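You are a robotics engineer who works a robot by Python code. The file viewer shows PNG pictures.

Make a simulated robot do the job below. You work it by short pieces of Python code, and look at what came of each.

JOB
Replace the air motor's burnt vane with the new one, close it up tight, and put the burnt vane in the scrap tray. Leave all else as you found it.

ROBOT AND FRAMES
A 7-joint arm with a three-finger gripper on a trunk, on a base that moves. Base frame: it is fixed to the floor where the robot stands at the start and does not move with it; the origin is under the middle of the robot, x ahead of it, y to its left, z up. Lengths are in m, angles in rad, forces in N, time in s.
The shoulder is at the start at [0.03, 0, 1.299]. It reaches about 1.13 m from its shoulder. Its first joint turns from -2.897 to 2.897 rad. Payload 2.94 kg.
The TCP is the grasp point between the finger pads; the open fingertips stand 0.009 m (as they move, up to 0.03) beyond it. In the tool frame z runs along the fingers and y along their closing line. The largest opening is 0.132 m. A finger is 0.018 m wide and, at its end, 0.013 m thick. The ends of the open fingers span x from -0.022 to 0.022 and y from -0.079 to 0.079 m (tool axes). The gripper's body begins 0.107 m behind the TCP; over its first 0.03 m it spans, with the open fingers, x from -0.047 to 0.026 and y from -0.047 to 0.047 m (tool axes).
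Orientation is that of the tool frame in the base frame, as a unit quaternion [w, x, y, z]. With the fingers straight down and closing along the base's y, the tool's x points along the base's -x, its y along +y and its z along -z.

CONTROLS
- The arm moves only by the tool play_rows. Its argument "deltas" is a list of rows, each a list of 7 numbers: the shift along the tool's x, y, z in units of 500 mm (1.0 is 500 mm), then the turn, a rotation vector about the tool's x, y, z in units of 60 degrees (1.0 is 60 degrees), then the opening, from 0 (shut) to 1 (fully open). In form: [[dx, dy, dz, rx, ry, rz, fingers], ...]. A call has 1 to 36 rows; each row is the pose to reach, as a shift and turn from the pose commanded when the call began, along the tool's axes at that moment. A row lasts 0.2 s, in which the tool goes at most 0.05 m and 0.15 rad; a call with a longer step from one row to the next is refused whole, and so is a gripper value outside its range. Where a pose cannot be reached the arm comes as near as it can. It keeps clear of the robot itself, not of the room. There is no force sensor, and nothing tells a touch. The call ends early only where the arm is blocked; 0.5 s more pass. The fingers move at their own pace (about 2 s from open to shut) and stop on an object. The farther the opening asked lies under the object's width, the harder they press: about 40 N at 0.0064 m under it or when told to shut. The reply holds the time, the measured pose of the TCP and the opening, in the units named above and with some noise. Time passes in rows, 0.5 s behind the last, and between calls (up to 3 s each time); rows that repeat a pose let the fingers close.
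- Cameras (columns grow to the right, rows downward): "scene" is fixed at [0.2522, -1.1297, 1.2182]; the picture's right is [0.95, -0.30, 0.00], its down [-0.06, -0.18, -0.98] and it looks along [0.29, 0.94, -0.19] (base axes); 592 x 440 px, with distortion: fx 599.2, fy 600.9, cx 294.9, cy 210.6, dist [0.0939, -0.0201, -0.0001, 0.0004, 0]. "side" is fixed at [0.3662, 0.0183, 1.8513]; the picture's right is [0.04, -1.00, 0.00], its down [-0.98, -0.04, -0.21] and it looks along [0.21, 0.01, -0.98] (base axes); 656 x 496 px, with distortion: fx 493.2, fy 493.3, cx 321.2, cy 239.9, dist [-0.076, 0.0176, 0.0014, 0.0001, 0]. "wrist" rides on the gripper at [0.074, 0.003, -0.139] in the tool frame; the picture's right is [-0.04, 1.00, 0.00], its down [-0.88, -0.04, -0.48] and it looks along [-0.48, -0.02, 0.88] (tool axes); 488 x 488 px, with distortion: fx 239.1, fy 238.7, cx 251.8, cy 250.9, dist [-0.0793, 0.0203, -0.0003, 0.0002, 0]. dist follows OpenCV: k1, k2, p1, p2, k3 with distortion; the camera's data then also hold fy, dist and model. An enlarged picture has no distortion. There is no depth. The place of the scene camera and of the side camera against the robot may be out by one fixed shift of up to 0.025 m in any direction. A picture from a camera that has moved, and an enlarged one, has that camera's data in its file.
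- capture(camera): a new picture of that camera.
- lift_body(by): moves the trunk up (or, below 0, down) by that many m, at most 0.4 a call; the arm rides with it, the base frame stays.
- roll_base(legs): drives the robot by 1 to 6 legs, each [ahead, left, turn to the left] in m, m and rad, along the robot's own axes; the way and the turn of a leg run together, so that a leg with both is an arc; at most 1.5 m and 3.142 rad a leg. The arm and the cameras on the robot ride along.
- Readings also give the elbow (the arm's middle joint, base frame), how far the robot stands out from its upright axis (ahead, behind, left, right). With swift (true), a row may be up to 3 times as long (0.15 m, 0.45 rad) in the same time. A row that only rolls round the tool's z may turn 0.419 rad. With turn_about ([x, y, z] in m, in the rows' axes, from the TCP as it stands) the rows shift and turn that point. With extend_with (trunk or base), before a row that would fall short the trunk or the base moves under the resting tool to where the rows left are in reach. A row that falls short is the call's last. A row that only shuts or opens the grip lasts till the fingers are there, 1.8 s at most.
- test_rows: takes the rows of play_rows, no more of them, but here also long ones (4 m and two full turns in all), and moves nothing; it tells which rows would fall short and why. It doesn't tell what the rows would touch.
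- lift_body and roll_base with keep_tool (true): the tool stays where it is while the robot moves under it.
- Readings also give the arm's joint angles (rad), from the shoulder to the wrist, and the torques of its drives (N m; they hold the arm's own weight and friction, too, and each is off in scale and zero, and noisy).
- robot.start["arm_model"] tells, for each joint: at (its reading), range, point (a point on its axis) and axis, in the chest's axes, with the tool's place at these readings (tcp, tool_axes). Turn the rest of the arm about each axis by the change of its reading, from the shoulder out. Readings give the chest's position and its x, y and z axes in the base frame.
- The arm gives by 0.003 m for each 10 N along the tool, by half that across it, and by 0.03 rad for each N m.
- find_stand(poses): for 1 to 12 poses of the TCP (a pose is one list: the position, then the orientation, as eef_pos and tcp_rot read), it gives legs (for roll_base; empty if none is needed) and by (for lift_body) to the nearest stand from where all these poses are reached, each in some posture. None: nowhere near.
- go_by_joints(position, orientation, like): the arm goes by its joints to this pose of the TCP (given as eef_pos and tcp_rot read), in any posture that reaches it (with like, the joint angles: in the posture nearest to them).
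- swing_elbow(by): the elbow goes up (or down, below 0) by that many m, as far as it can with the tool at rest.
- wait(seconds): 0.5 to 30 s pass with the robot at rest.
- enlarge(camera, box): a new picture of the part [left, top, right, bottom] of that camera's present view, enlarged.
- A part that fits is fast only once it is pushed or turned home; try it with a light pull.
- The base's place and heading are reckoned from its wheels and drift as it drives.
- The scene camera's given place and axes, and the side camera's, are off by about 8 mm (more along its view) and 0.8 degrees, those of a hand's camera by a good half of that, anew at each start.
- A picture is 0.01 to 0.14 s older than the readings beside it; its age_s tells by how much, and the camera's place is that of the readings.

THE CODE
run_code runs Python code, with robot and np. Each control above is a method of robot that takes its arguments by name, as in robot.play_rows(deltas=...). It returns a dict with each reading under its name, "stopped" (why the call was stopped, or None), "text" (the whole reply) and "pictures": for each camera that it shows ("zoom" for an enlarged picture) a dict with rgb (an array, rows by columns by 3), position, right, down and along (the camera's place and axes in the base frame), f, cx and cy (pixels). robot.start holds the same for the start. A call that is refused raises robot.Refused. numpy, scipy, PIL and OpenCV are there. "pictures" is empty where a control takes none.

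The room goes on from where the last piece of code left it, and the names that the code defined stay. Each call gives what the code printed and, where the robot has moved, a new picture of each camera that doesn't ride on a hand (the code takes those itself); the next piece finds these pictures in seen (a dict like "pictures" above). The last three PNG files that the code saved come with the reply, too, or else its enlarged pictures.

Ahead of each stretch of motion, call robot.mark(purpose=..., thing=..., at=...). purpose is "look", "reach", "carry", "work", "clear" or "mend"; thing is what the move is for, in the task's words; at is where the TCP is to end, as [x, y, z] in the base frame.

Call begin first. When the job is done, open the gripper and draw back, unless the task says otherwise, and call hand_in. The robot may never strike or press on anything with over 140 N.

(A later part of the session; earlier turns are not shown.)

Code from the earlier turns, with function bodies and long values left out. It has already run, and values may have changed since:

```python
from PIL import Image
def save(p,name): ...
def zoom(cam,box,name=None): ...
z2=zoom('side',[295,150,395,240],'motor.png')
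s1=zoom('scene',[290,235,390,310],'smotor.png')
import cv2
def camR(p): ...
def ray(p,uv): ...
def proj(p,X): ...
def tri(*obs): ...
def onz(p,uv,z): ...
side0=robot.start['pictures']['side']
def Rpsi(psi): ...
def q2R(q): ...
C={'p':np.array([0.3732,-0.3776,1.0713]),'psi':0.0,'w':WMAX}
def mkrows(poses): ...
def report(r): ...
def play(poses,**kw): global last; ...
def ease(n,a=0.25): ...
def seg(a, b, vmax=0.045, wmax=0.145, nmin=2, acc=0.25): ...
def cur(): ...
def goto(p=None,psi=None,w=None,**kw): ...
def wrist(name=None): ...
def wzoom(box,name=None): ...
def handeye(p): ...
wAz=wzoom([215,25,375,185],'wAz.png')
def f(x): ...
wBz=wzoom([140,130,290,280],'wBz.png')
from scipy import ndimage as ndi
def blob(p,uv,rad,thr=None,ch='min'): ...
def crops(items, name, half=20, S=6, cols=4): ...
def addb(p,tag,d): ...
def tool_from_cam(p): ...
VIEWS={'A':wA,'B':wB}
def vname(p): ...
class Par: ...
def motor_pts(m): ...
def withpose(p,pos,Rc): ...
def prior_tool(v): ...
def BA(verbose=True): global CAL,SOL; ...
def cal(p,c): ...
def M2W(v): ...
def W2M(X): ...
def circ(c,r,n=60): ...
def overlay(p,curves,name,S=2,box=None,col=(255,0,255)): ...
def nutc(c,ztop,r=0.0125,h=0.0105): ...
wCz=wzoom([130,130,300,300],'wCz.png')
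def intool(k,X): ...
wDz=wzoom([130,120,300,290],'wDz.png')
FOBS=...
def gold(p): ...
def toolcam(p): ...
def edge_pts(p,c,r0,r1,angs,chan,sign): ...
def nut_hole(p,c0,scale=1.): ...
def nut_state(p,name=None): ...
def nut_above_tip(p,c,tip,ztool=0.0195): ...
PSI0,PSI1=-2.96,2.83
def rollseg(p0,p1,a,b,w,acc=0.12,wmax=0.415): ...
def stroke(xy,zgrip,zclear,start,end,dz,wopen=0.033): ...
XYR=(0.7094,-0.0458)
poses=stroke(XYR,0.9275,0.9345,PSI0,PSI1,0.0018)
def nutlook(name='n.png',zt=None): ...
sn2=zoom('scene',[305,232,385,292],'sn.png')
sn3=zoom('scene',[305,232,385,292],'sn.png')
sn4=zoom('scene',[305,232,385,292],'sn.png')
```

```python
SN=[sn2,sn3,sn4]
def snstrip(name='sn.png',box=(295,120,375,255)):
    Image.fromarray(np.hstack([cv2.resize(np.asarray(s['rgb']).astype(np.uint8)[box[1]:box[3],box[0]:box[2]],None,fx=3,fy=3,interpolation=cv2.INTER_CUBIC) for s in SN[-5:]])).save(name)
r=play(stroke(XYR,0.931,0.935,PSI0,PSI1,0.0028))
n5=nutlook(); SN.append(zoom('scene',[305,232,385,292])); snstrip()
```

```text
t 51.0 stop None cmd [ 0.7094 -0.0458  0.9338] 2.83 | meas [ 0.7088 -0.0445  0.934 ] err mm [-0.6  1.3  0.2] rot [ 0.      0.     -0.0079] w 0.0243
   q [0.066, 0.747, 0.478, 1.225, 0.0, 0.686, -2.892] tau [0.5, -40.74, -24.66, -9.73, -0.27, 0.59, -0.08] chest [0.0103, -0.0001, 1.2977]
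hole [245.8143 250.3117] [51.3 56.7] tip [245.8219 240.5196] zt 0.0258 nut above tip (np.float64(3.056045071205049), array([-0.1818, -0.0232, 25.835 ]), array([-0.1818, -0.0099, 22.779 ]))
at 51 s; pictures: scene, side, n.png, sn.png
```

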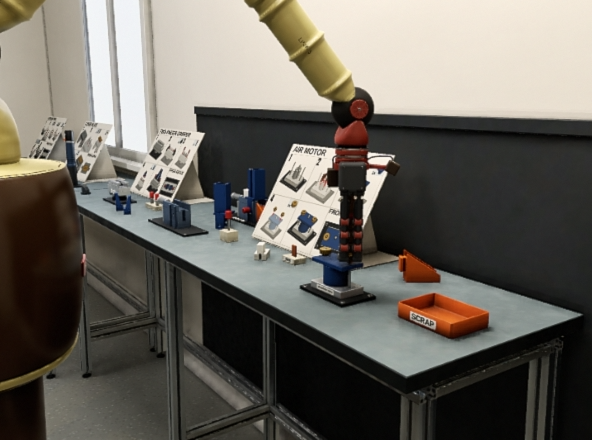

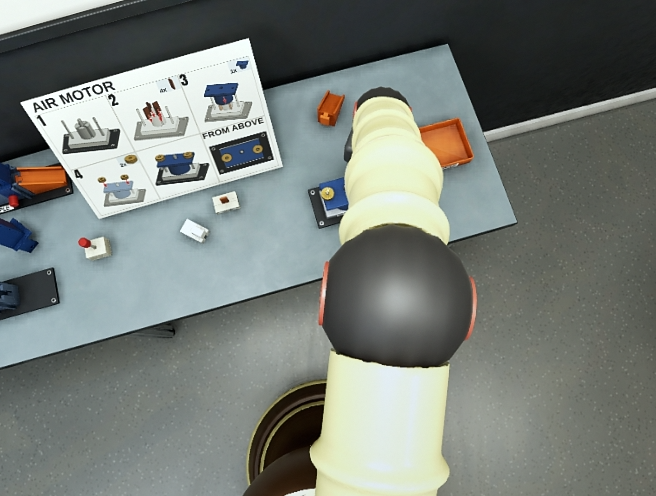

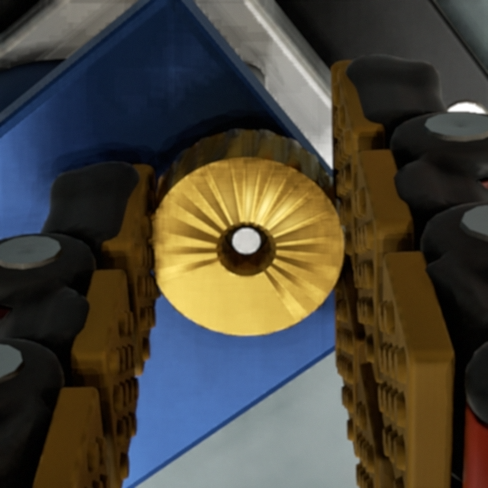

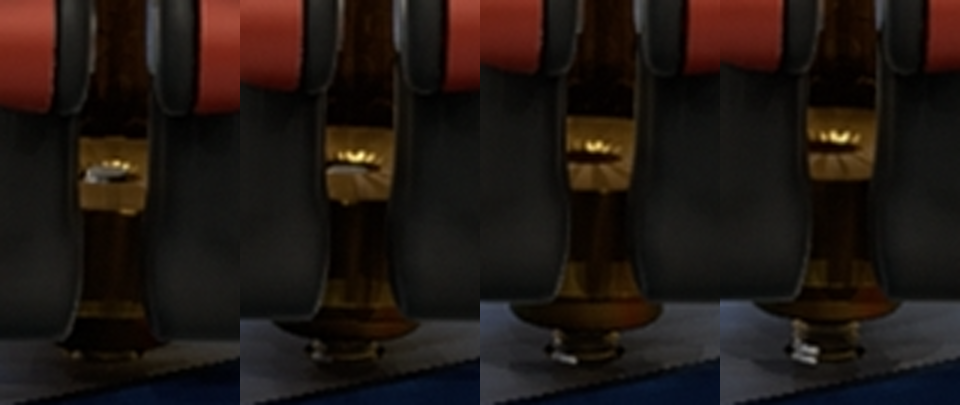

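```python
def front_edge(s,cols,rows):
    im=np.asarray(s['rgb']).astype(float)[:,cols[0]:cols[1],0].mean(1); g=-np.gradient(ndi.gaussian_filter1d(im,1.0))
    i=rows[0]+g[rows[0]:rows[1]].argmax(); return i+0.5*(g[i-1]-g[i+1])/(g[i-1]-2*g[i]+g[i+1])
E=[front_edge(s,(328,342),(int(190-3.4*i)-5,int(190-3.4*i)+5)) for i,s in enumerate(SN)]; print(np.round(E,2))
kR=5
for i in range(4):
    zg=0.932+0.00092*(kR-5)
    r=play(stroke(XYR,zg,max(0.935,zg),PSI0,PSI1,0.003)); kR+=1
    SN.append(zoom('scene',[305,232,385,292]))
    e=front_edge(SN[-1],(328,342),(int(E[-1])-14,int(E[-1])+2)); d=(E[-1]-e)/3.7; E.append(e)
    print('stroke',kR,'rise mm',round(d,2))
    if r['stopped'] or not 0.55<d<1.4: break
n6=nutlook(); snstrip(box=(295,100,375,255))
```

```text
[190.68 186.49 182.91 179.4 ]
t 60.1 stop None cmd [ 0.7094 -0.0458  0.935 ] 2.83 | meas [ 0.7083 -0.0435  0.9357] err mm [-1.1  2.3  0.7] rot [-0.0017  0.0023  0.0043] w 0.0243
   q [0.065, 0.733, 0.501, 1.208, -0.002, 0.693, -2.897] tau [0.52, -36.92, -23.25, -9.78, -0.2, 0.28, 0.03] chest [0.0078, -0.0006, 1.2967]
stroke 6 rise mm 2.88
hole [251.4805 246.1637] [52.7 58.5] tip [248.7076 229.8848] zt 0.028 nut above tip (np.float64(5.188584867030971), array([ 0.3713,  0.373 , 27.9768]), array([ 0.3713,  0.7458, 22.7882]))
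at 60 s; pictures: scene, side, n.png, sn.png
```

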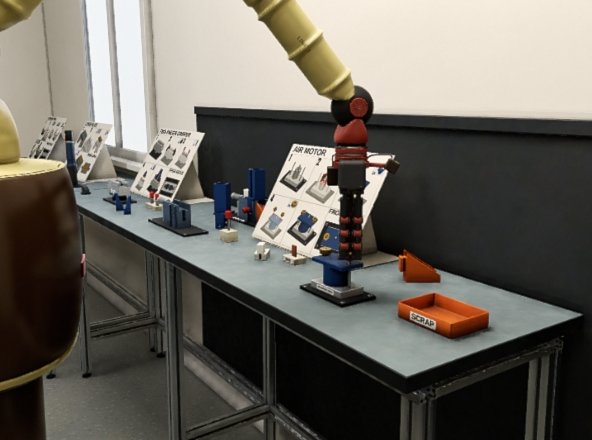

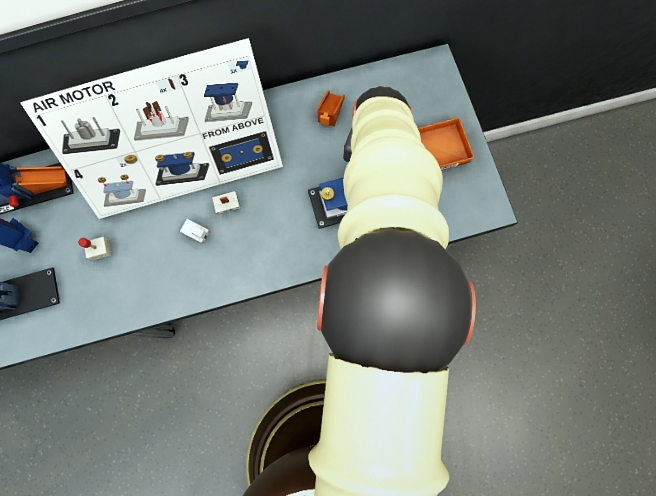

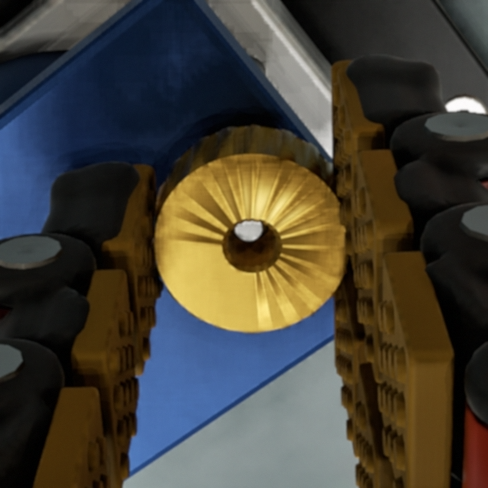

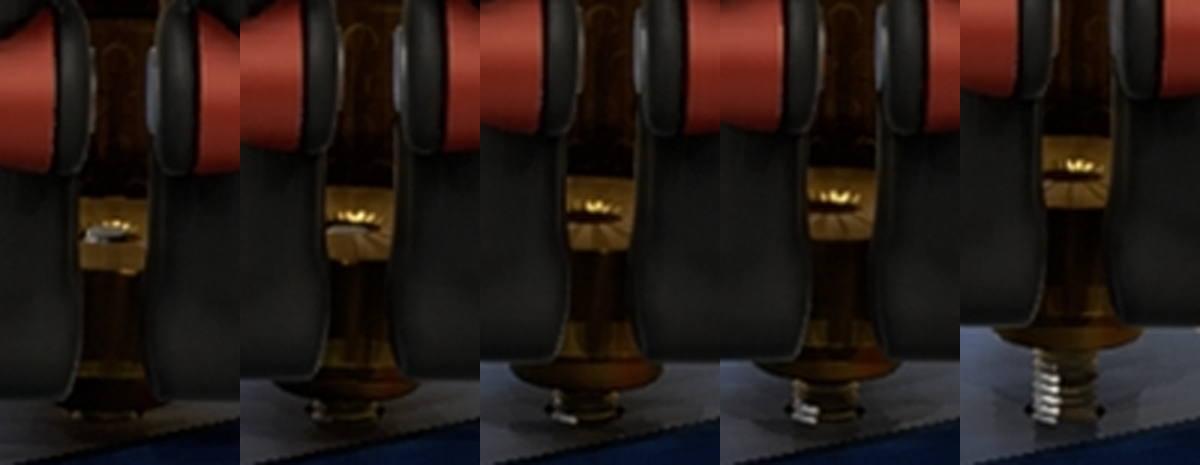

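```python
cz2,cs1,cA,cB,cC,cD=cal(z2,'side'),cal(s1,'scene'),cal(wAz,'w'),cal(wBz,'w'),cal(wCz,'w'),cal(wDz,'w')
for n,o in {'plateNR':[(cz2,(537,337)),(cs1,(308,413)),(cA,(153,475)),(cB,(444,298))],'plateNL':[(cz2,(182,434)),(cs1,(57,299)),(cA,(62,128))],'plateFR':[(cz2,(471,128)),(cs1,(510,360)),(cA,(332,423)),(cB,(412,69))]}.items():
    X,e=tri(*o); print(n,X,W2M(X),e)
def onvert(p,uv,xy):
    o,d=ray(p,uv); k=(np.array(xy[:2])-o[:2])@d[:2]/(d[:2]@d[:2]); return o+k*d
print('plate bottom',onvert(cs1,(308,431),M2W([-0.044,-0.071,0])),onvert(cs1,(57,316),M2W([-0.044,0.071,0])),onvert(cs1,(510,379),M2W([0.044,-0.071,0])))
cside=cal(side0,'side')
for uv in[(517,222),(300,282),(400,254)]: print('edge',W2M(onz(cside,uv,0.819)))
print(M2W([-0.095,-0.045,0]),M2W([-0.095,0.045,0]))
def rect(c,hx,hy,z): return M2W([[c[0]+a*hx,c[1]+b*hy,z-CAL['m'][2]] for a,b in[(1,1),(1,-1),(-1,-1),(-1,1),(1,1)]])
overlay(cs1,[rect((0,0),.044,.071,0.8243),rect((0,0),.044,.071,0.8183),rect((0,0),.029,.05,0.891),rect((0,0),.029,.05,0.883),rect((0,0),.031,.052,0.8403)],'o1.png',S=2);
```

```text
plateNR [ 0.6762 -0.0882  0.8232] [-0.0444 -0.0718 -0.0016] [0.0001, 0.0001, 0.0007, 0.0006]
plateNL [0.632 0.048 0.824] [-0.0442  0.0713 -0.0008] [0.0002, 0.0002, 0.0003]
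plateFR [ 0.7608 -0.0608  0.8242] [ 0.0445 -0.0721 -0.0006] [0.0002, 0.0005, 0.0006, 0.0007]
plate bottom [ 0.6767 -0.0874  0.8166] [0.6318 0.0479 0.8177] [ 0.7616 -0.0607  0.8171]
edge [-0.1481 -0.3472 -0.0058]
edge [-0.1451  0.1411 -0.0058]
edge [-0.1455 -0.0794 -0.0058]
[ 0.6198 -0.0783  0.8248] [0.5919 0.0072 0.8248]
at 60 s; pictures: o1.png
```

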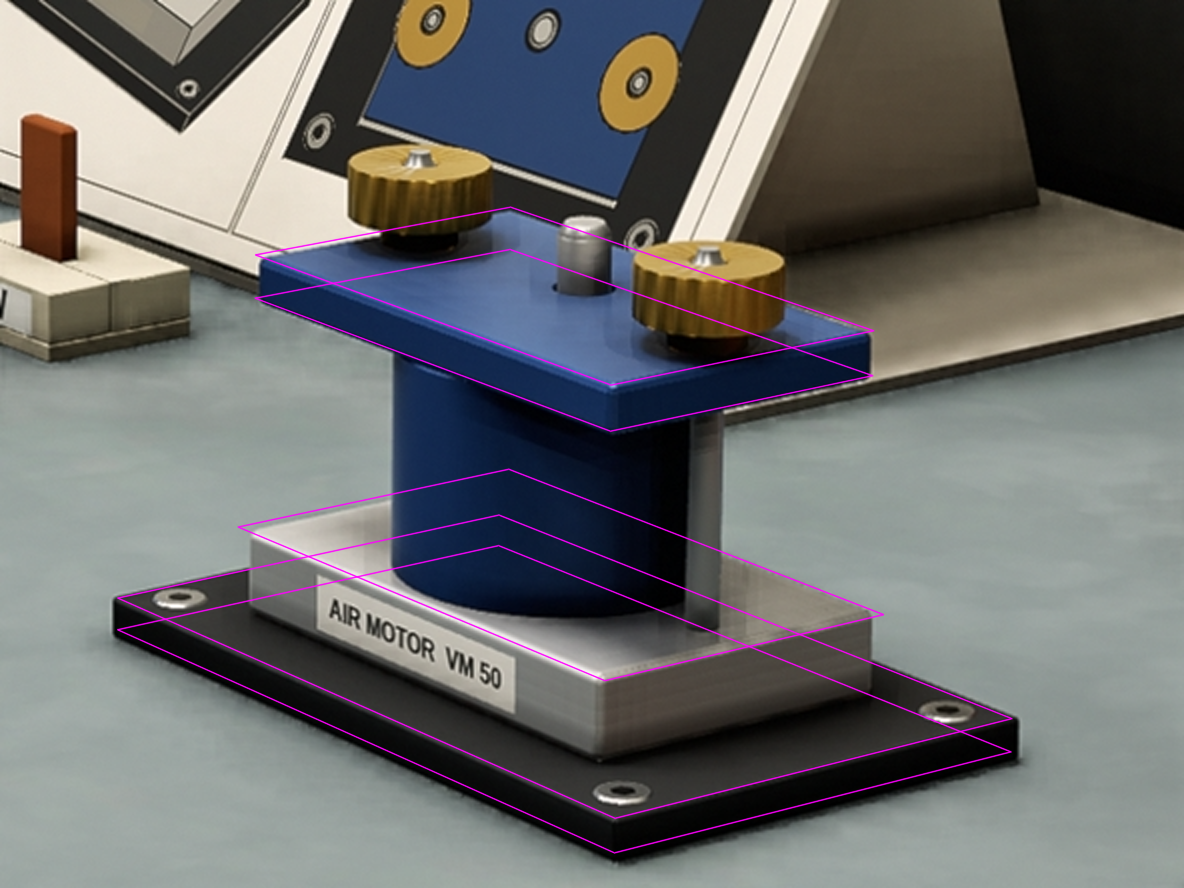

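```python
def path(wps,rad=0.02,vmax=0.04,wmax=0.145,slow=None,amax=0.012):
    # wps: list of (p,psi,w); corners rounded; speed limited, eased
    W=[np.r_[np.array(p,float),ps,w] for p,ps,w in [cur()]+list(wps)]
    pts=[W[0]]; rads=np.broadcast_to(rad,(max(len(W)-2,1),))
    for i in range(1,len(W)-1):
        a,b,c=W[i-1],W[i],W[i+1]; la=np.linalg.norm((b-a)[:3]); lc=np.linalg.norm((c-b)[:3])
        A=b+(a-b)*min(0.5,rads[i-1]/max(la,1e-6)); B=b+(c-b)*min(0.5,rads[i-1]/max(lc,1e-6))
        pts+=list(np.linspace(pts[-1],A,60)[1:]); t=np.linspace(0,1,60)[1:,None]
        pts+=list((1-t)**2*A+2*t*(1-t)*b+t*t*B)
    pts+=list(np.linspace(pts[-1],W[-1],60)[1:]); X=np.array(pts)
    d=np.diff(X,axis=0); ds=np.linalg.norm(d[:,:3],axis=1); s=np.r_[0,np.cumsum(ds)]; sm=(s[1:]+s[:-1])/2
    v0,v1=slow if slow else (0.006,0.004)
    v=np.minimum(vmax,np.minimum(np.sqrt(v0**2+2*amax*sm),np.sqrt(v1**2+2*amax*0.6*(s[-1]-sm))))
    dt=np.maximum(ds/v,np.abs(d[:,3])/wmax); T=np.r_[0,np.cumsum(dt)]; n=max(1,int(np.ceil(T[-1])))
    tt=np.linspace(0,T[-1],n+1)[1:]; Y=np.array([np.interp(tt,T,X[:,j]) for j in range(5)]).T
    return [(y[:3],y[3],y[4]) for y in Y]
NUTR=np.array([0.6200,-0.0790]); PSIM=0.3145
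robot.mark(purpose='carry',thing="air motor's right nut",at=[0.62,-0.078,0.855])
poses=path([([*XYR,0.968],2.83,0),([*NUTR,0.95],1.3,0),([*NUTR,0.875],PSIM,0),([*NUTR,0.8545],PSIM,0)],rad=[0.016,0.04,0.008])
print(len(poses)); 
r=play(poses)
wE=wrist('wE.png'); sE=zoom('scene',[270,240,370,320],'sE.png')
```

```text
21
t 64.7 stop None cmd [ 0.62   -0.079   0.8545] 0.315 | meas [ 0.617  -0.077   0.8565] err mm [-3.  2.  2.] rot [-0.0029  0.0056  0.0007] w 0.0002
   q [0.133, 0.691, 0.648, 1.351, -0.007, 0.452, -0.442] tau [-0.37, -34.43, -20.77, -5.92, -0.01, -0.15, -0.18] chest [0.0069, 0.0008, 1.2983]
at 65 s; pictures: scene, side, wE.png, sE.png
```

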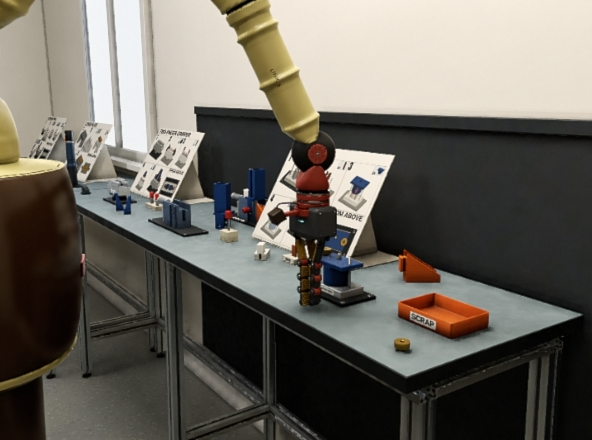

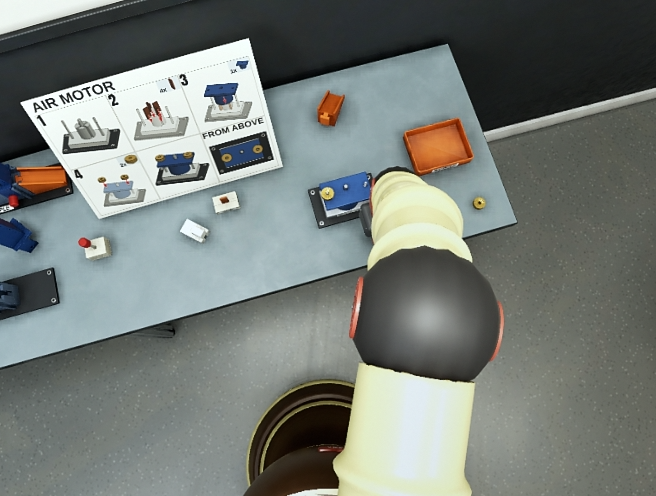

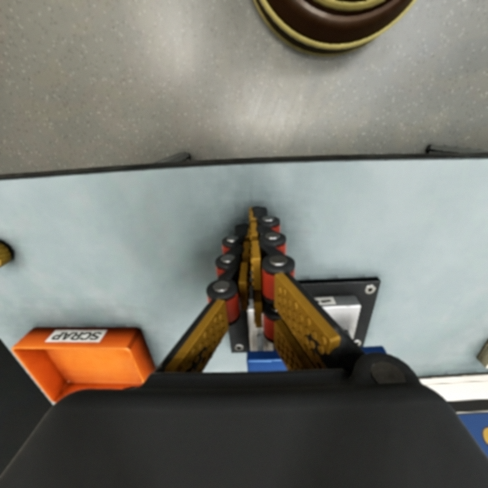

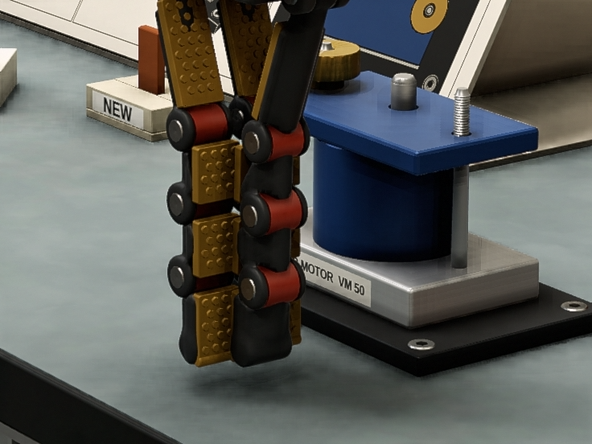

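```python
zN=zoom('side',[450,178,508,222],'zN.png'); sN=zoom('scene',[375,325,430,366],'sN.png')
wEf=wzoom([205,185,305,285],'wEf.png')
```

```text
at 65 s; pictures: zN.png, sN.png, wEf.png
```

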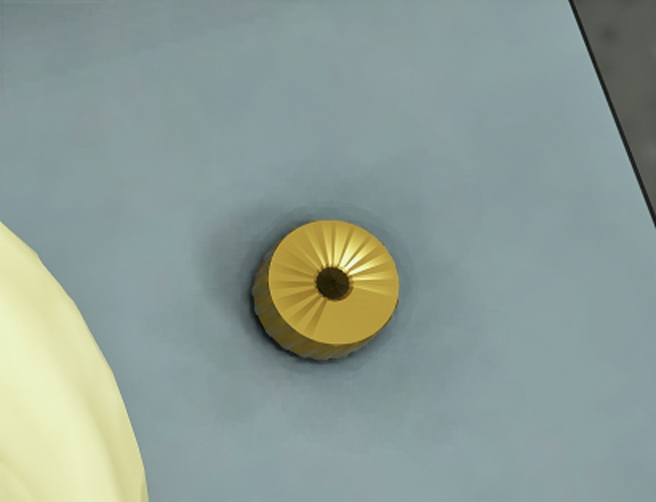

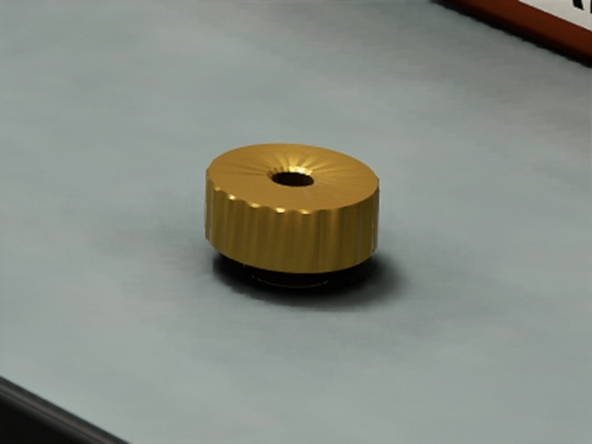

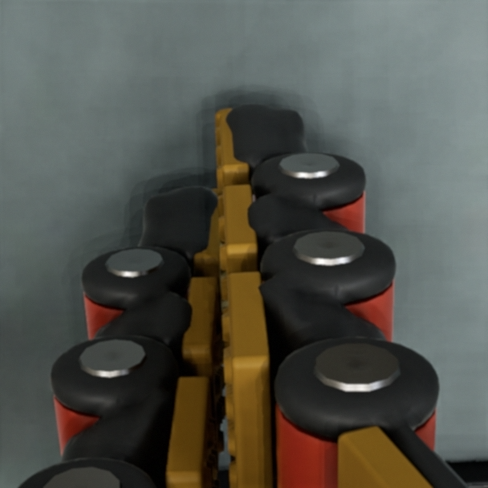

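```python
X,e=tri((cal(zN,'side'),(333.5,283)),(cal(sN,'scene'),(292,176))); print('nut R top',X,e); NUTR_top=X
XYL=(0.6850,0.0302); PL0,PL1=-2.85,2.78
robot.mark(purpose='reach',thing="air motor's left nut",at=[0.6839,0.0318,0.924])
poses=path([([0.618,-0.072,0.955],-0.55,0.02),([*XYL,0.962],-2.7,0.036),([*XYL,0.945],PL0,0.036),([*XYL,0.923],PL0,0.036)],rad=[0.04,0.012,0.005])
print(len(poses))
r=play(poses)
wF=wrist(); VIEWS['F']=wF
wFz=wzoom([200,130,370,300],'wFz.png')
sF=zoom('scene',[295,220,395,305],'sF.png')
```

```text
nut R top [ 0.6991 -0.2972  0.8318] [0.0001, 0.0001]
25
t 70.1 stop None cmd [0.685  0.0302 0.923 ] -2.85 | meas [0.6821 0.0314 0.9241] err mm [-2.9  1.2  1.1] rot [-0.0026  0.0037 -0.0004] w 0.0356
   q [-0.049, 0.691, 0.55, 1.26, -0.003, 0.639, 2.902] tau [-0.47, -35.3, -22.39, -9.04, 0.02, -0.13, 0.15] chest [0.0075, 0.0014, 1.2974]
at 70 s; pictures: scene, side, wFz.png, sF.png
```

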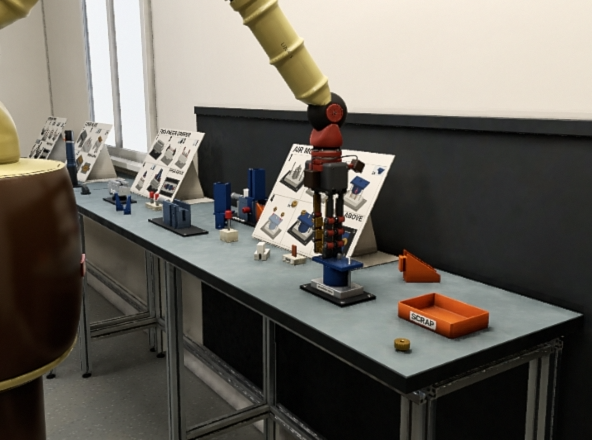

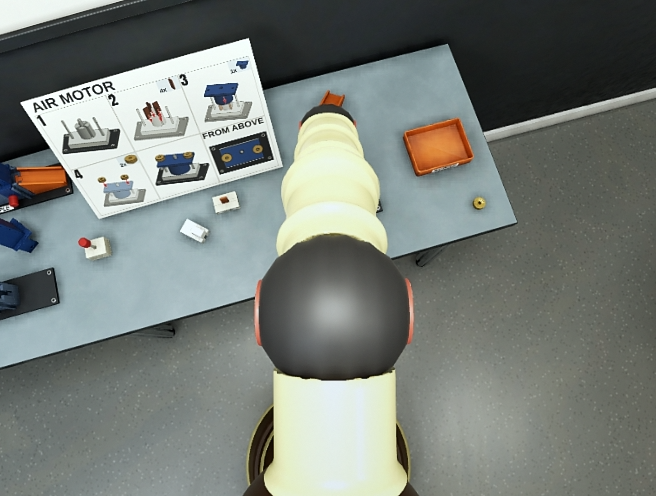

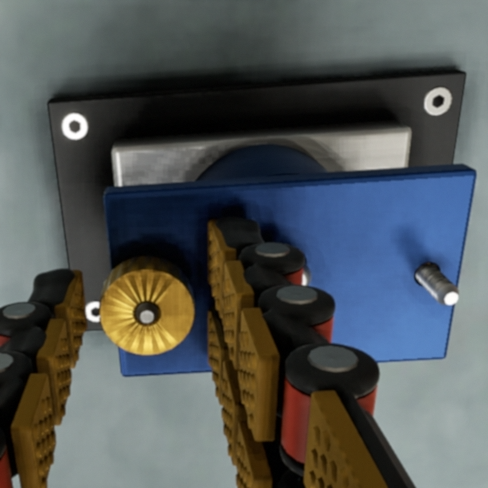

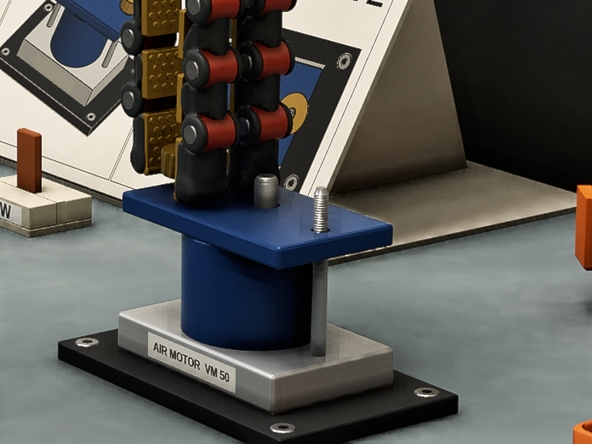

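```python
it=addb(wFz,'w',{'studL':((147,316),6,.75),'studR':((451,298),7,.8),'scrFL':((74,126),13,.5),'scrFR':((438,101),14,.5)})
FOBS+=[('w',wFz,'F',(1,.013),1,'p1',(272,249)),('w',wFz,'F',(1,.013),1,'p2',(296,293)),('w',wFz,'F',(1,.013),1,'p3',(332,357)),('w',wFz,'F',(1,0),-1,'p1',(18,310))]
BA(False)
print(CAL['het'],CAL['M']['studL'],CAL['M']['studR'])
for k in VIEWS: print(k,'studL in tool',intool(k,CAL['M']['studL']),'true-cmd',(CAL['T'][k][0]-VIEWS[k]['cmd']['p'])*1e3)
print('shaft',intool('F',CAL['M']['shaft']))
```

```text
[ 0.0763  0.004  -0.143 ] [0.6837 0.0319 0.9074] [ 0.7086 -0.0443  0.9074]
A studL in tool [125.0423  34.8224 110.499 ] true-cmd [-1.5502  1.8059  3.1632]
B studL in tool [ -7.0359 -85.959   65.2258] true-cmd [-0.8452  1.6612  0.6938]
C studL in tool [ -9.6215 -79.6762  18.309 ] true-cmd [-1.735   1.2668  0.9113]
D studL in tool [-46.5651 -64.4623  19.8297] true-cmd [-0.7789  2.2909  2.2262]
F studL in tool [ 0.6989  0.1421 16.6572] true-cmd [-1.9266  1.6542  1.0246]
shaft [ 7.0322 40.0592 21.9842]
at 70 s; pictures: none, as the robot has not moved
```

```python
robot.mark(purpose='work',thing="air motor's left nut",at=[0.6837,0.0319,0.925])
a=cur(); P1=np.array([XYL[0]+0.0002,XYL[1],0.924])
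poses=[(a[0],a[1],0.0),(P1,PL0+0.14,0.0)]+[(P1,ps,0.0) for ps in np.linspace(PL0+0.14,PL1-0.2,14)[1:]]+[(P1,PL1,0.0)]
r=play(poses)
XYL=(0.6852,0.0302)
l1=nutlook(); SL=[zoom('scene',[295,228,375,288],'sl.png')]
```

```text
t 74.5 stop None cmd [0.6852 0.0302 0.924 ] 2.78 | meas [0.6829 0.0331 0.9243] err mm [-2.3  2.9  0.3] rot [0.0023 0.0016 0.0017] w 0.0244
   q [-0.047, 0.689, 0.555, 1.258, 0.003, 0.635, -2.737] tau [-0.18, -38.87, -24.87, -11.23, -0.24, -0.6, 0.09] chest [0.0075, 0.0017, 1.2973]
hole [251.7007 261.6111] [54.1 60.2] tip [251.2543 265.3332] zt 0.0165 nut above tip (np.float64(-1.0835937110736105), array([ 0.6483,  0.7729, 16.4732]), array([ 0.6483,  0.8283, 17.5568]))
at 74 s; pictures: scene, side, n.png, sl.png
```

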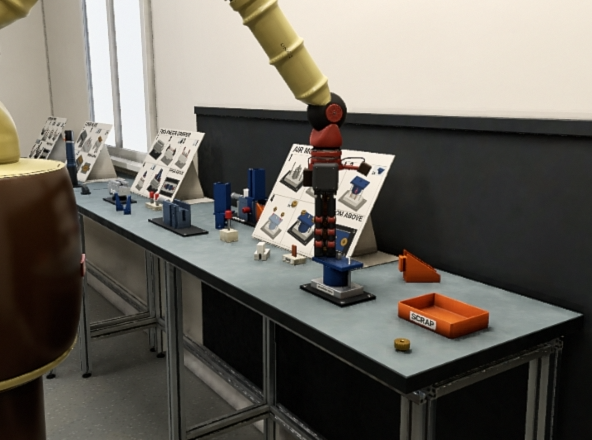

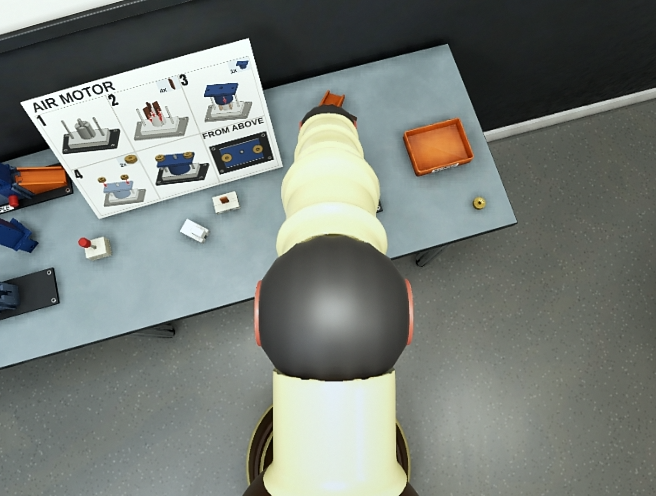

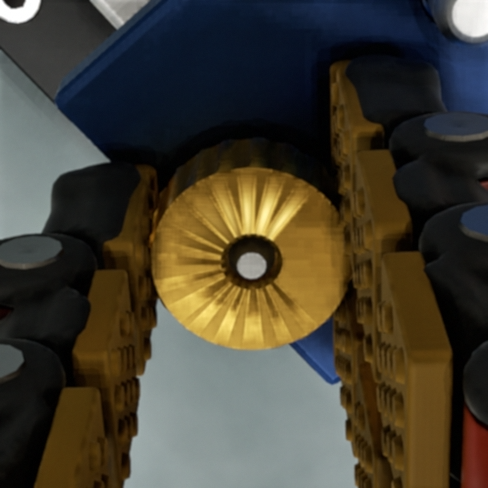

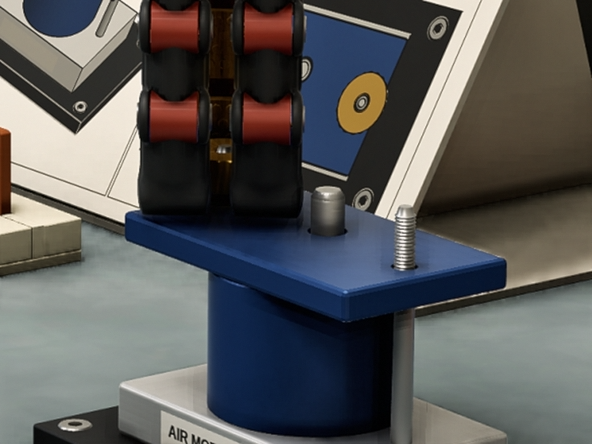

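```python
def stroke(xy,zgrip,zclear,start,end,dz,wgrip=0.0,wopen=0.033,drop_last=False):
    a=cur(); sg=np.sign(start-a[1]); P=lambda z:np.array([xy[0],xy[1],z])
    poses=[(a[0],a[1],wopen),(P(zclear-0.001),a[1],wopen),(P(zclear),a[1]+sg*0.14,wopen)]
    n=int(np.ceil((abs(start-a[1])-0.28)/0.415))
    poses+=[(P(zclear),ps,wopen) for ps in np.linspace(a[1]+sg*0.14,start-sg*0.14,n+1)[1:]]
    if drop_last: poses+=[(P(zclear-0.001),start,wopen)]
    poses+=[(P(zgrip),start,wopen),(P(zgrip),start,wgrip)]
    sg=np.sign(end-start)
    poses+=[(P(zgrip+dz),start+sg*0.14,wgrip)]
    n=int(np.ceil((abs(end-start)-0.34)/0.415))
    poses+=[(P(zgrip+dz),ps,wgrip) for ps in np.linspace(start+sg*0.14,end-sg*0.2,n+1)[1:]]+[(P(zgrip+dz),end,wgrip)]
    return poses
for k in range(2,6):
    r=play(stroke(XYL,0.9235,0.935,PL0,PL1,0.0012,wgrip=0.022))
    lk=nutlook(); SL.append(zoom('scene',[295,228,375,288],'sl.png'))
    if r['stopped']: break
```

```text
t 82.9 stop None cmd [0.6852 0.0302 0.9247] 2.78 | meas [0.6852 0.033  0.9261] err mm [0.  2.8 1.4] rot [-0.0023 -0.0016  0.0037] w 0.0244
   q [-0.049, 0.682, 0.56, 1.255, -0.002, 0.635, -2.733] tau [1.42, -37.96, -24.2, -8.93, -0.04, 0.45, 0.0] chest [0.0091, 0.0014, 1.2978]
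hole [251.2726 269.174 ] [53.1 60.4] tip [251.1917 269.6549] zt 0.0177 nut above tip (np.float64(-0.13947995451754625), array([-0.5226,  0.7156, 17.6749]), array([-0.5226,  0.7257, 17.8143]))
t 91.1 stop None cmd [0.6852 0.0302 0.9247] 2.78 | meas [0.6853 0.0328 0.9266] err mm [0.1 2.6 1.9] rot [-0.0055  0.003   0.0017] w 0.024
   q [-0.051, 0.703, 0.52, 1.278, -0.007, 0.637, -2.726] tau [-1.11, -34.58, -21.4, -8.31, 0.37, 0.26, 0.05] chest [0.0082, 0.0006, 1.2987]
hole [249.8963 271.8626] [52.9 58.6] tip [249.9347 268.9145] zt 0.0189 nut above tip (np.float64(0.8632619523220864), array([-1.0098,  0.5348, 18.9257]), array([-1.0098,  0.5312, 18.0624]))
t 99.7 stop None cmd [0.6852 0.0302 0.9247] 2.78 | meas [0.685  0.0314 0.9253] err mm [-0.2  1.2  0.6] rot [-0.0036  0.0027  0.0037] w 0.024
   q [-0.047, 0.717, 0.496, 1.293, -0.002, 0.635, -2.733] tau [-1.33, -36.88, -22.3, -9.15, 0.26, -0.12, 0.13] chest [0.0083, 0.0008, 1.2987]
hole [245.0284 260.4909] [62.2 72.3] tip [246.3318 272.861 ] zt 0.0178 nut above tip (np.float64(-3.679090345791808), array([-0.9958,  0.0819, 17.7811]), array([-0.9958, -0.0994, 21.4602]))
t 107.9 stop None cmd [0.6852 0.0302 0.9247] 2.78 | meas [0.6829 0.0324 0.9258] err mm [-2.3  2.2  1.1] rot [-0.0055  0.003   0.0056] w 0.024
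   q [-0.051, 0.702, 0.527, 1.276, -0.005, 0.635, -2.731] tau [0.71, -37.26, -24.74, -10.59, 0.07, -0.98, 0.12] chest [0.0068, 0.0008, 1.297]
hole [244.0099 270.5645] [53.7 56.5] tip [246.0933 261.0223] zt 0.018 nut above tip (np.float64(2.755537381509493), array([ 0.5323,  0.1169, 18.0386]), array([ 0.5323, -0.1314, 15.2831]))
at 108 s; pictures: scene, side, n.png, sl.png
```

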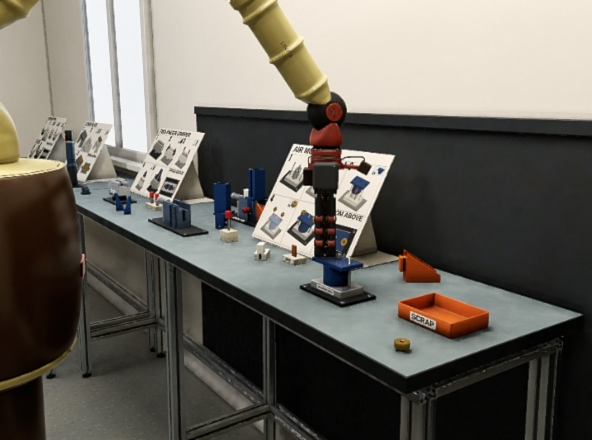

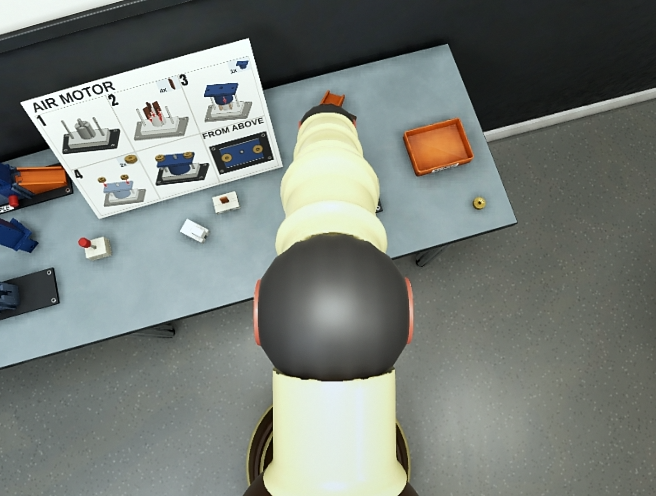

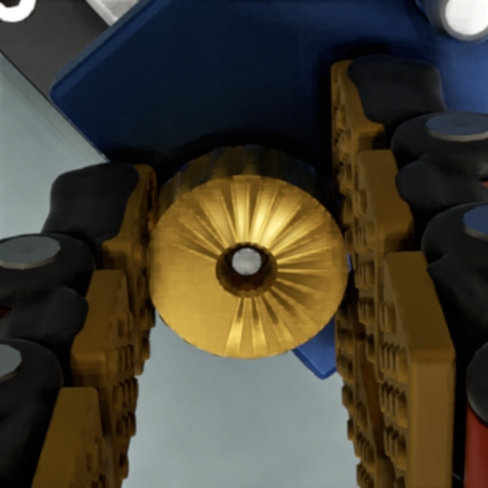

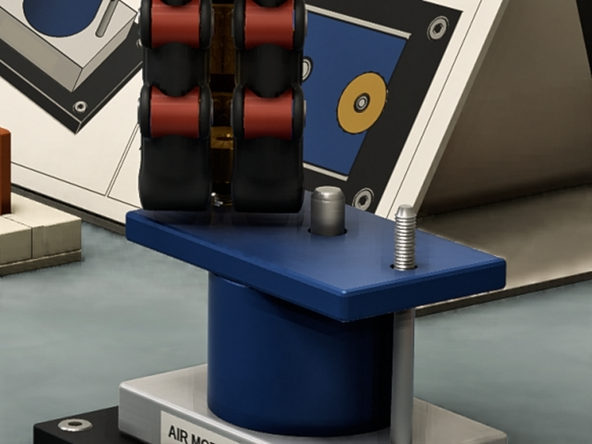

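```python
r=play(stroke(XYL,0.9235,0.935,PL0,PL1,0.003,wgrip=0.022))
l6=nutlook(); SL.append(zoom('scene',[295,228,375,288],'sl.png'))
```

```text
t 116.3 stop None cmd [0.6852 0.0302 0.9265] 2.78 | meas [0.6843 0.0337 0.9287] err mm [-0.9  3.5  2.2] rot [-0.0012  0.0043  0.0037] w 0.024
   q [-0.049, 0.7, 0.52, 1.279, 0.002, 0.639, -2.737] tau [-0.84, -36.67, -22.75, -9.06, 0.09, -0.15, 0.08] chest [0.0081, 0.0021, 1.2972]
hole [249.6632 256.2017] [58.  59.6] tip [251.6771 259.7921] zt 0.0209 nut above tip (np.float64(-1.1083864287783352), array([-0.6654,  0.7697, 20.892 ]), array([-0.6654,  0.5098, 22.0004]))
at 116 s; pictures: scene, side, n.png, sl.png
```

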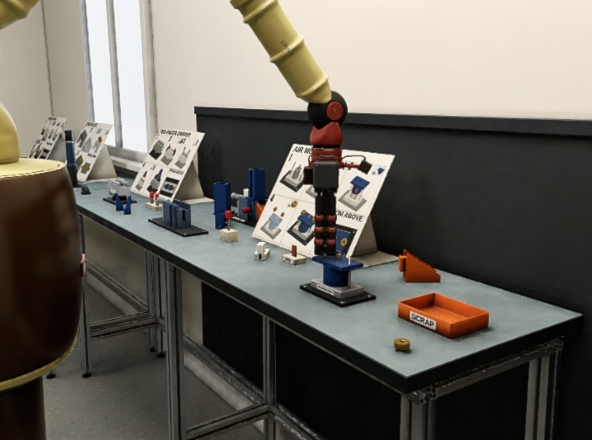

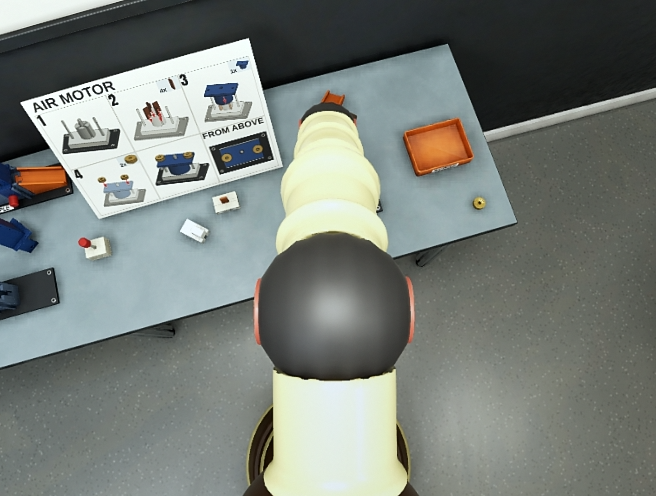

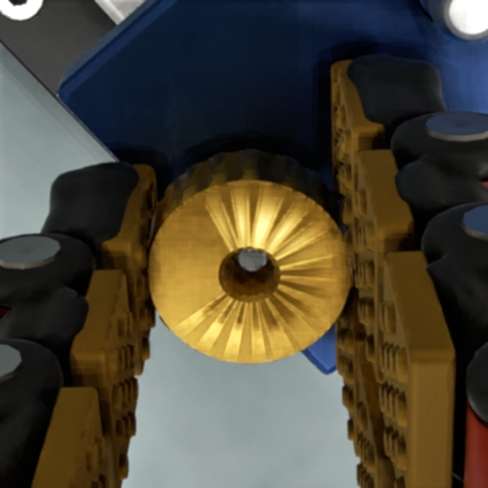

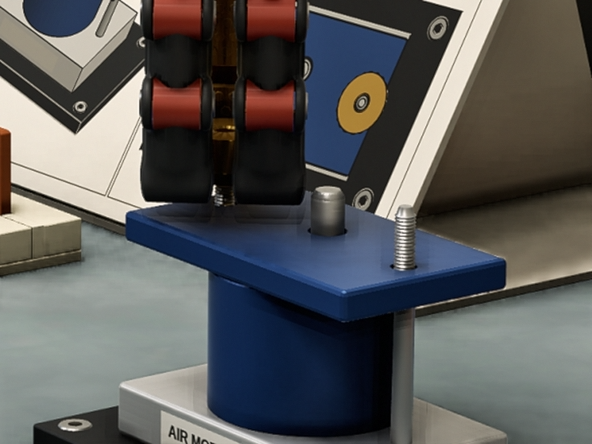

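```python
Image.fromarray(np.hstack([cv2.resize(np.asarray(s['rgb']).astype(np.uint8)[90:230,185:265],None,fx=2.5,fy=2.5,interpolation=cv2.INTER_CUBIC) for s in SL])).save('strip.png')
robot.mark(purpose='carry',thing="air motor's left nut",at=[0.592,0.007,0.848])
a=cur(); poses=[(a[0]+[0,0,dz],a[1],a[2]) for dz in(0.002,0.005,0.009,0.014,0.019)]
r=play(poses)
l7=wzoom([210,195,292,277],'n.png'); s7=zoom('scene',[295,218,375,278],'sl.png')
```

```text
t 117.7 stop None cmd [0.6852 0.0302 0.9455] 2.78 | meas [0.6843 0.0327 0.9482] err mm [-0.9  2.5  2.7] rot [ 0.0023  0.0016 -0.0022] w 0.024
   q [-0.047, 0.668, 0.513, 1.297, 0.003, 0.66, -2.733] tau [-0.54, -36.16, -22.73, -9.47, -0.1, 0.02, 0.06] chest [0.008, 0.0022, 1.2972]
at 118 s; pictures: scene, side, strip.png, n.png, sl.png
```

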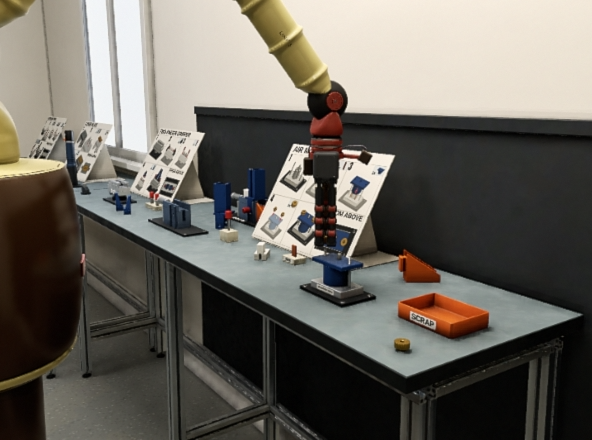

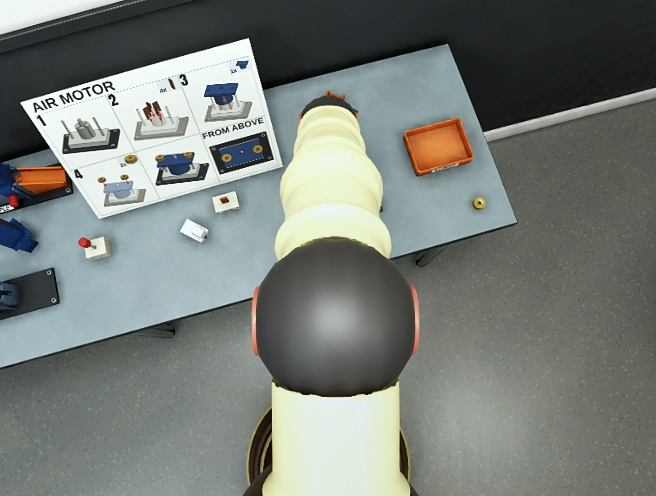

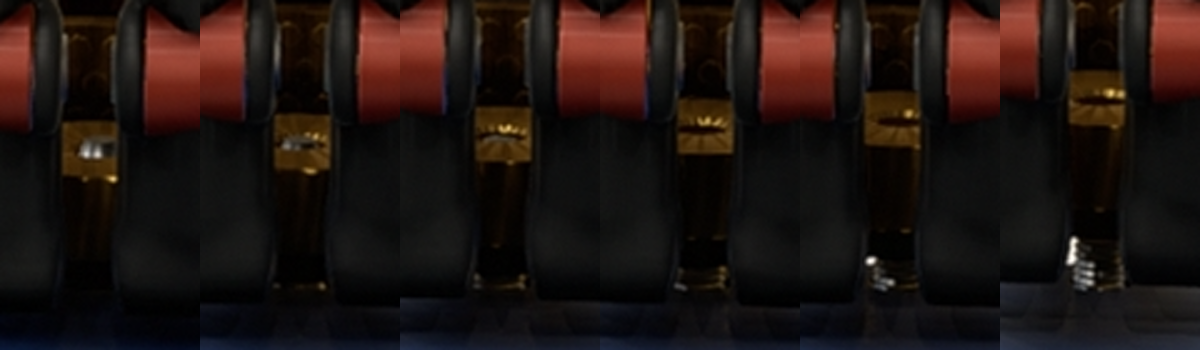

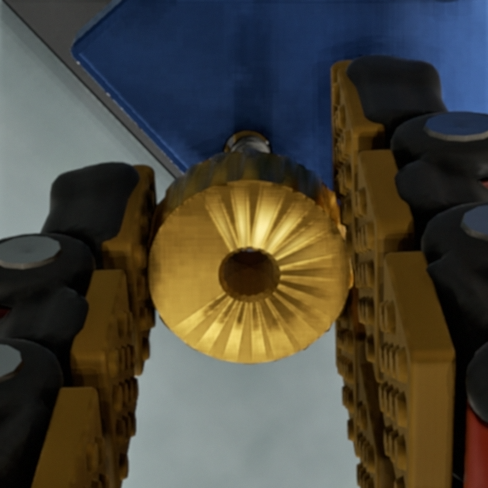

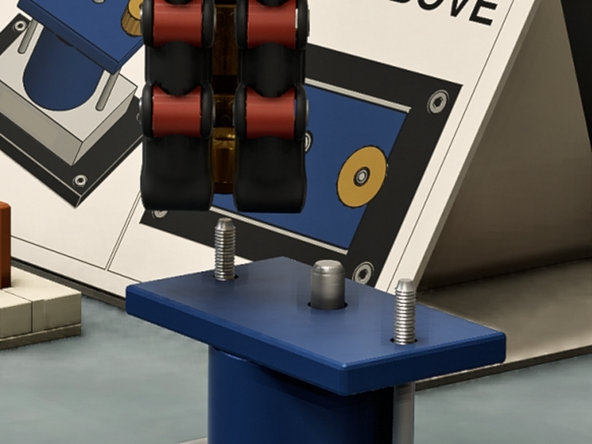

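```python
PH=PSIM+np.pi/2
NUTL=M2W([-0.095,0.035,0])[:2]+[0.0015,-0.0017]; print(NUTL)
poses=path([([*XYL,0.956],2.78,0.022),([*NUTL,0.945],2.15,0.022),([*NUTL,0.868],PH,0.022),([*NUTL,0.8472],PH,0.022)],rad=[0.008,0.04,0.008],vmax=0.03,amax=0.008,slow=(0.005,0.002))
print(len(poses)); r=play(poses)
wG=wrist('wG.png'); l8=wzoom([210,195,292,277],'n.png'); sG=zoom('scene',[255,245,335,315],'sl.png')
```

```text
[ 0.5964 -0.0041]
12
t 120.3 stop None cmd [ 0.5964 -0.0041  0.8472] 1.885 | meas [ 0.5965 -0.0029  0.8489] err mm [0.1 1.2 1.7] rot [-0.0044  0.0007  0.0009] w 0.024
   q [0.005, 0.665, 0.667, 1.421, -0.009, 0.387, -1.885] tau [0.24, -32.13, -19.35, -6.15, 0.0, -0.18, 0.01] chest [0.0073, 0.0005, 1.2973]
at 120 s; pictures: scene, side, wG.png, n.png, sl.png
```

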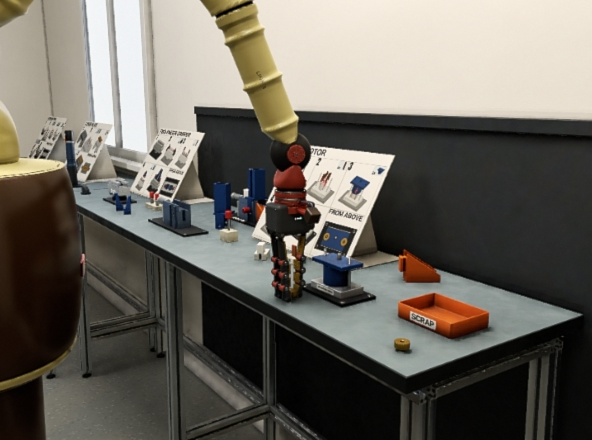

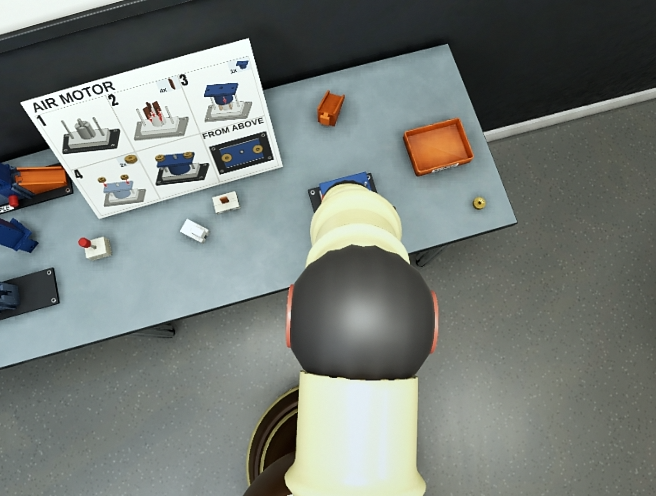

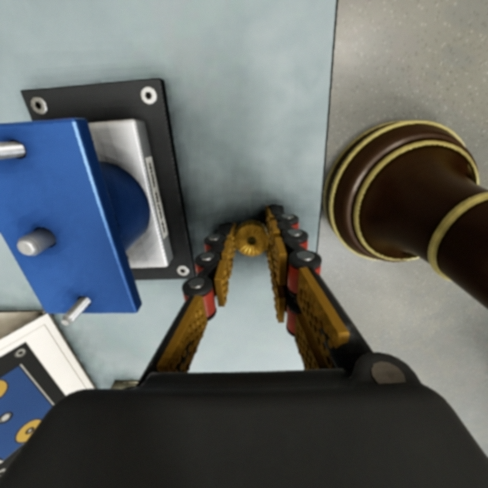

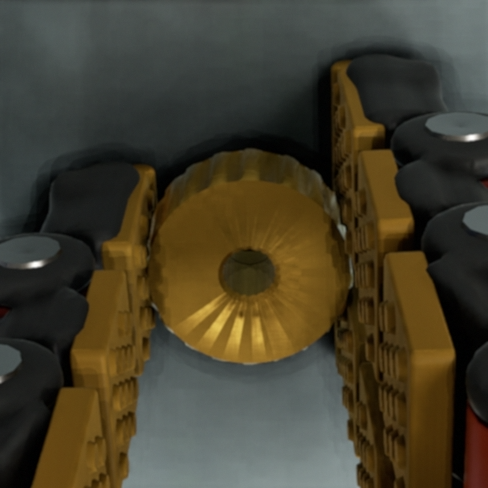

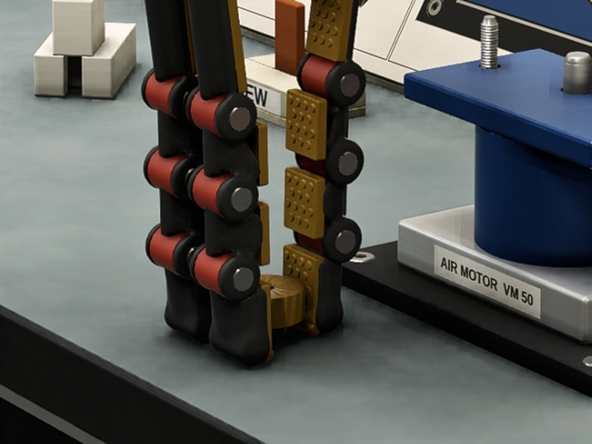

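```python
VIEWS['G']=wG; wGz=wzoom([0,60,250,330],'wGz.png')
robot.mark(purpose='clear',thing="air motor's left nut",at=[0.596,-0.003,0.90])
r=play([(C['p'].copy(),PH,0.038)]+[(C['p']+[0,0,dz],PH,0.038) for dz in (0.006,0.02)]) if False else None
HC=M2W([0,0,0])[:2]+[0.0013,-0.0016]; print(HC)
p0=C['p'].copy()
first=[(p0,PH,0.038)]
C_w=C['w']; C['w']=0.038
rest=path([([*NUTL,0.885],PH,0.038),([*NUTL,0.962],PH,0.06),([*HC,0.962],PH,0.074),([*HC,0.9035],PH,0.074)],rad=[0.005,0.025,0.02])
C['w']=C_w
robot.mark(purpose='reach',thing="air motor's housing",at=[0.696,-0.0064,0.9045])
r=play(first+rest)
wH=wrist('wH.png'); VIEWS['H']=wH; sH=zoom('scene',[295,220,395,305],'sH.png')
```

```text
[ 0.6973 -0.0079]
t 123.7 stop None cmd [ 0.6973 -0.0079  0.9035] 1.885 | meas [ 0.6968 -0.0059  0.9057] err mm [-0.5  2.   2.2] rot [0.0007 0.0044 0.0021] w 0.0739
   q [0.01, 0.778, 0.48, 1.248, 0.003, 0.634, -1.902] tau [0.15, -37.18, -22.13, -9.39, -0.18, 0.14, 0.01] chest [0.0077, 0.0006, 1.2972]
at 124 s; pictures: scene, side, wGz.png, wH.png, sH.png
```

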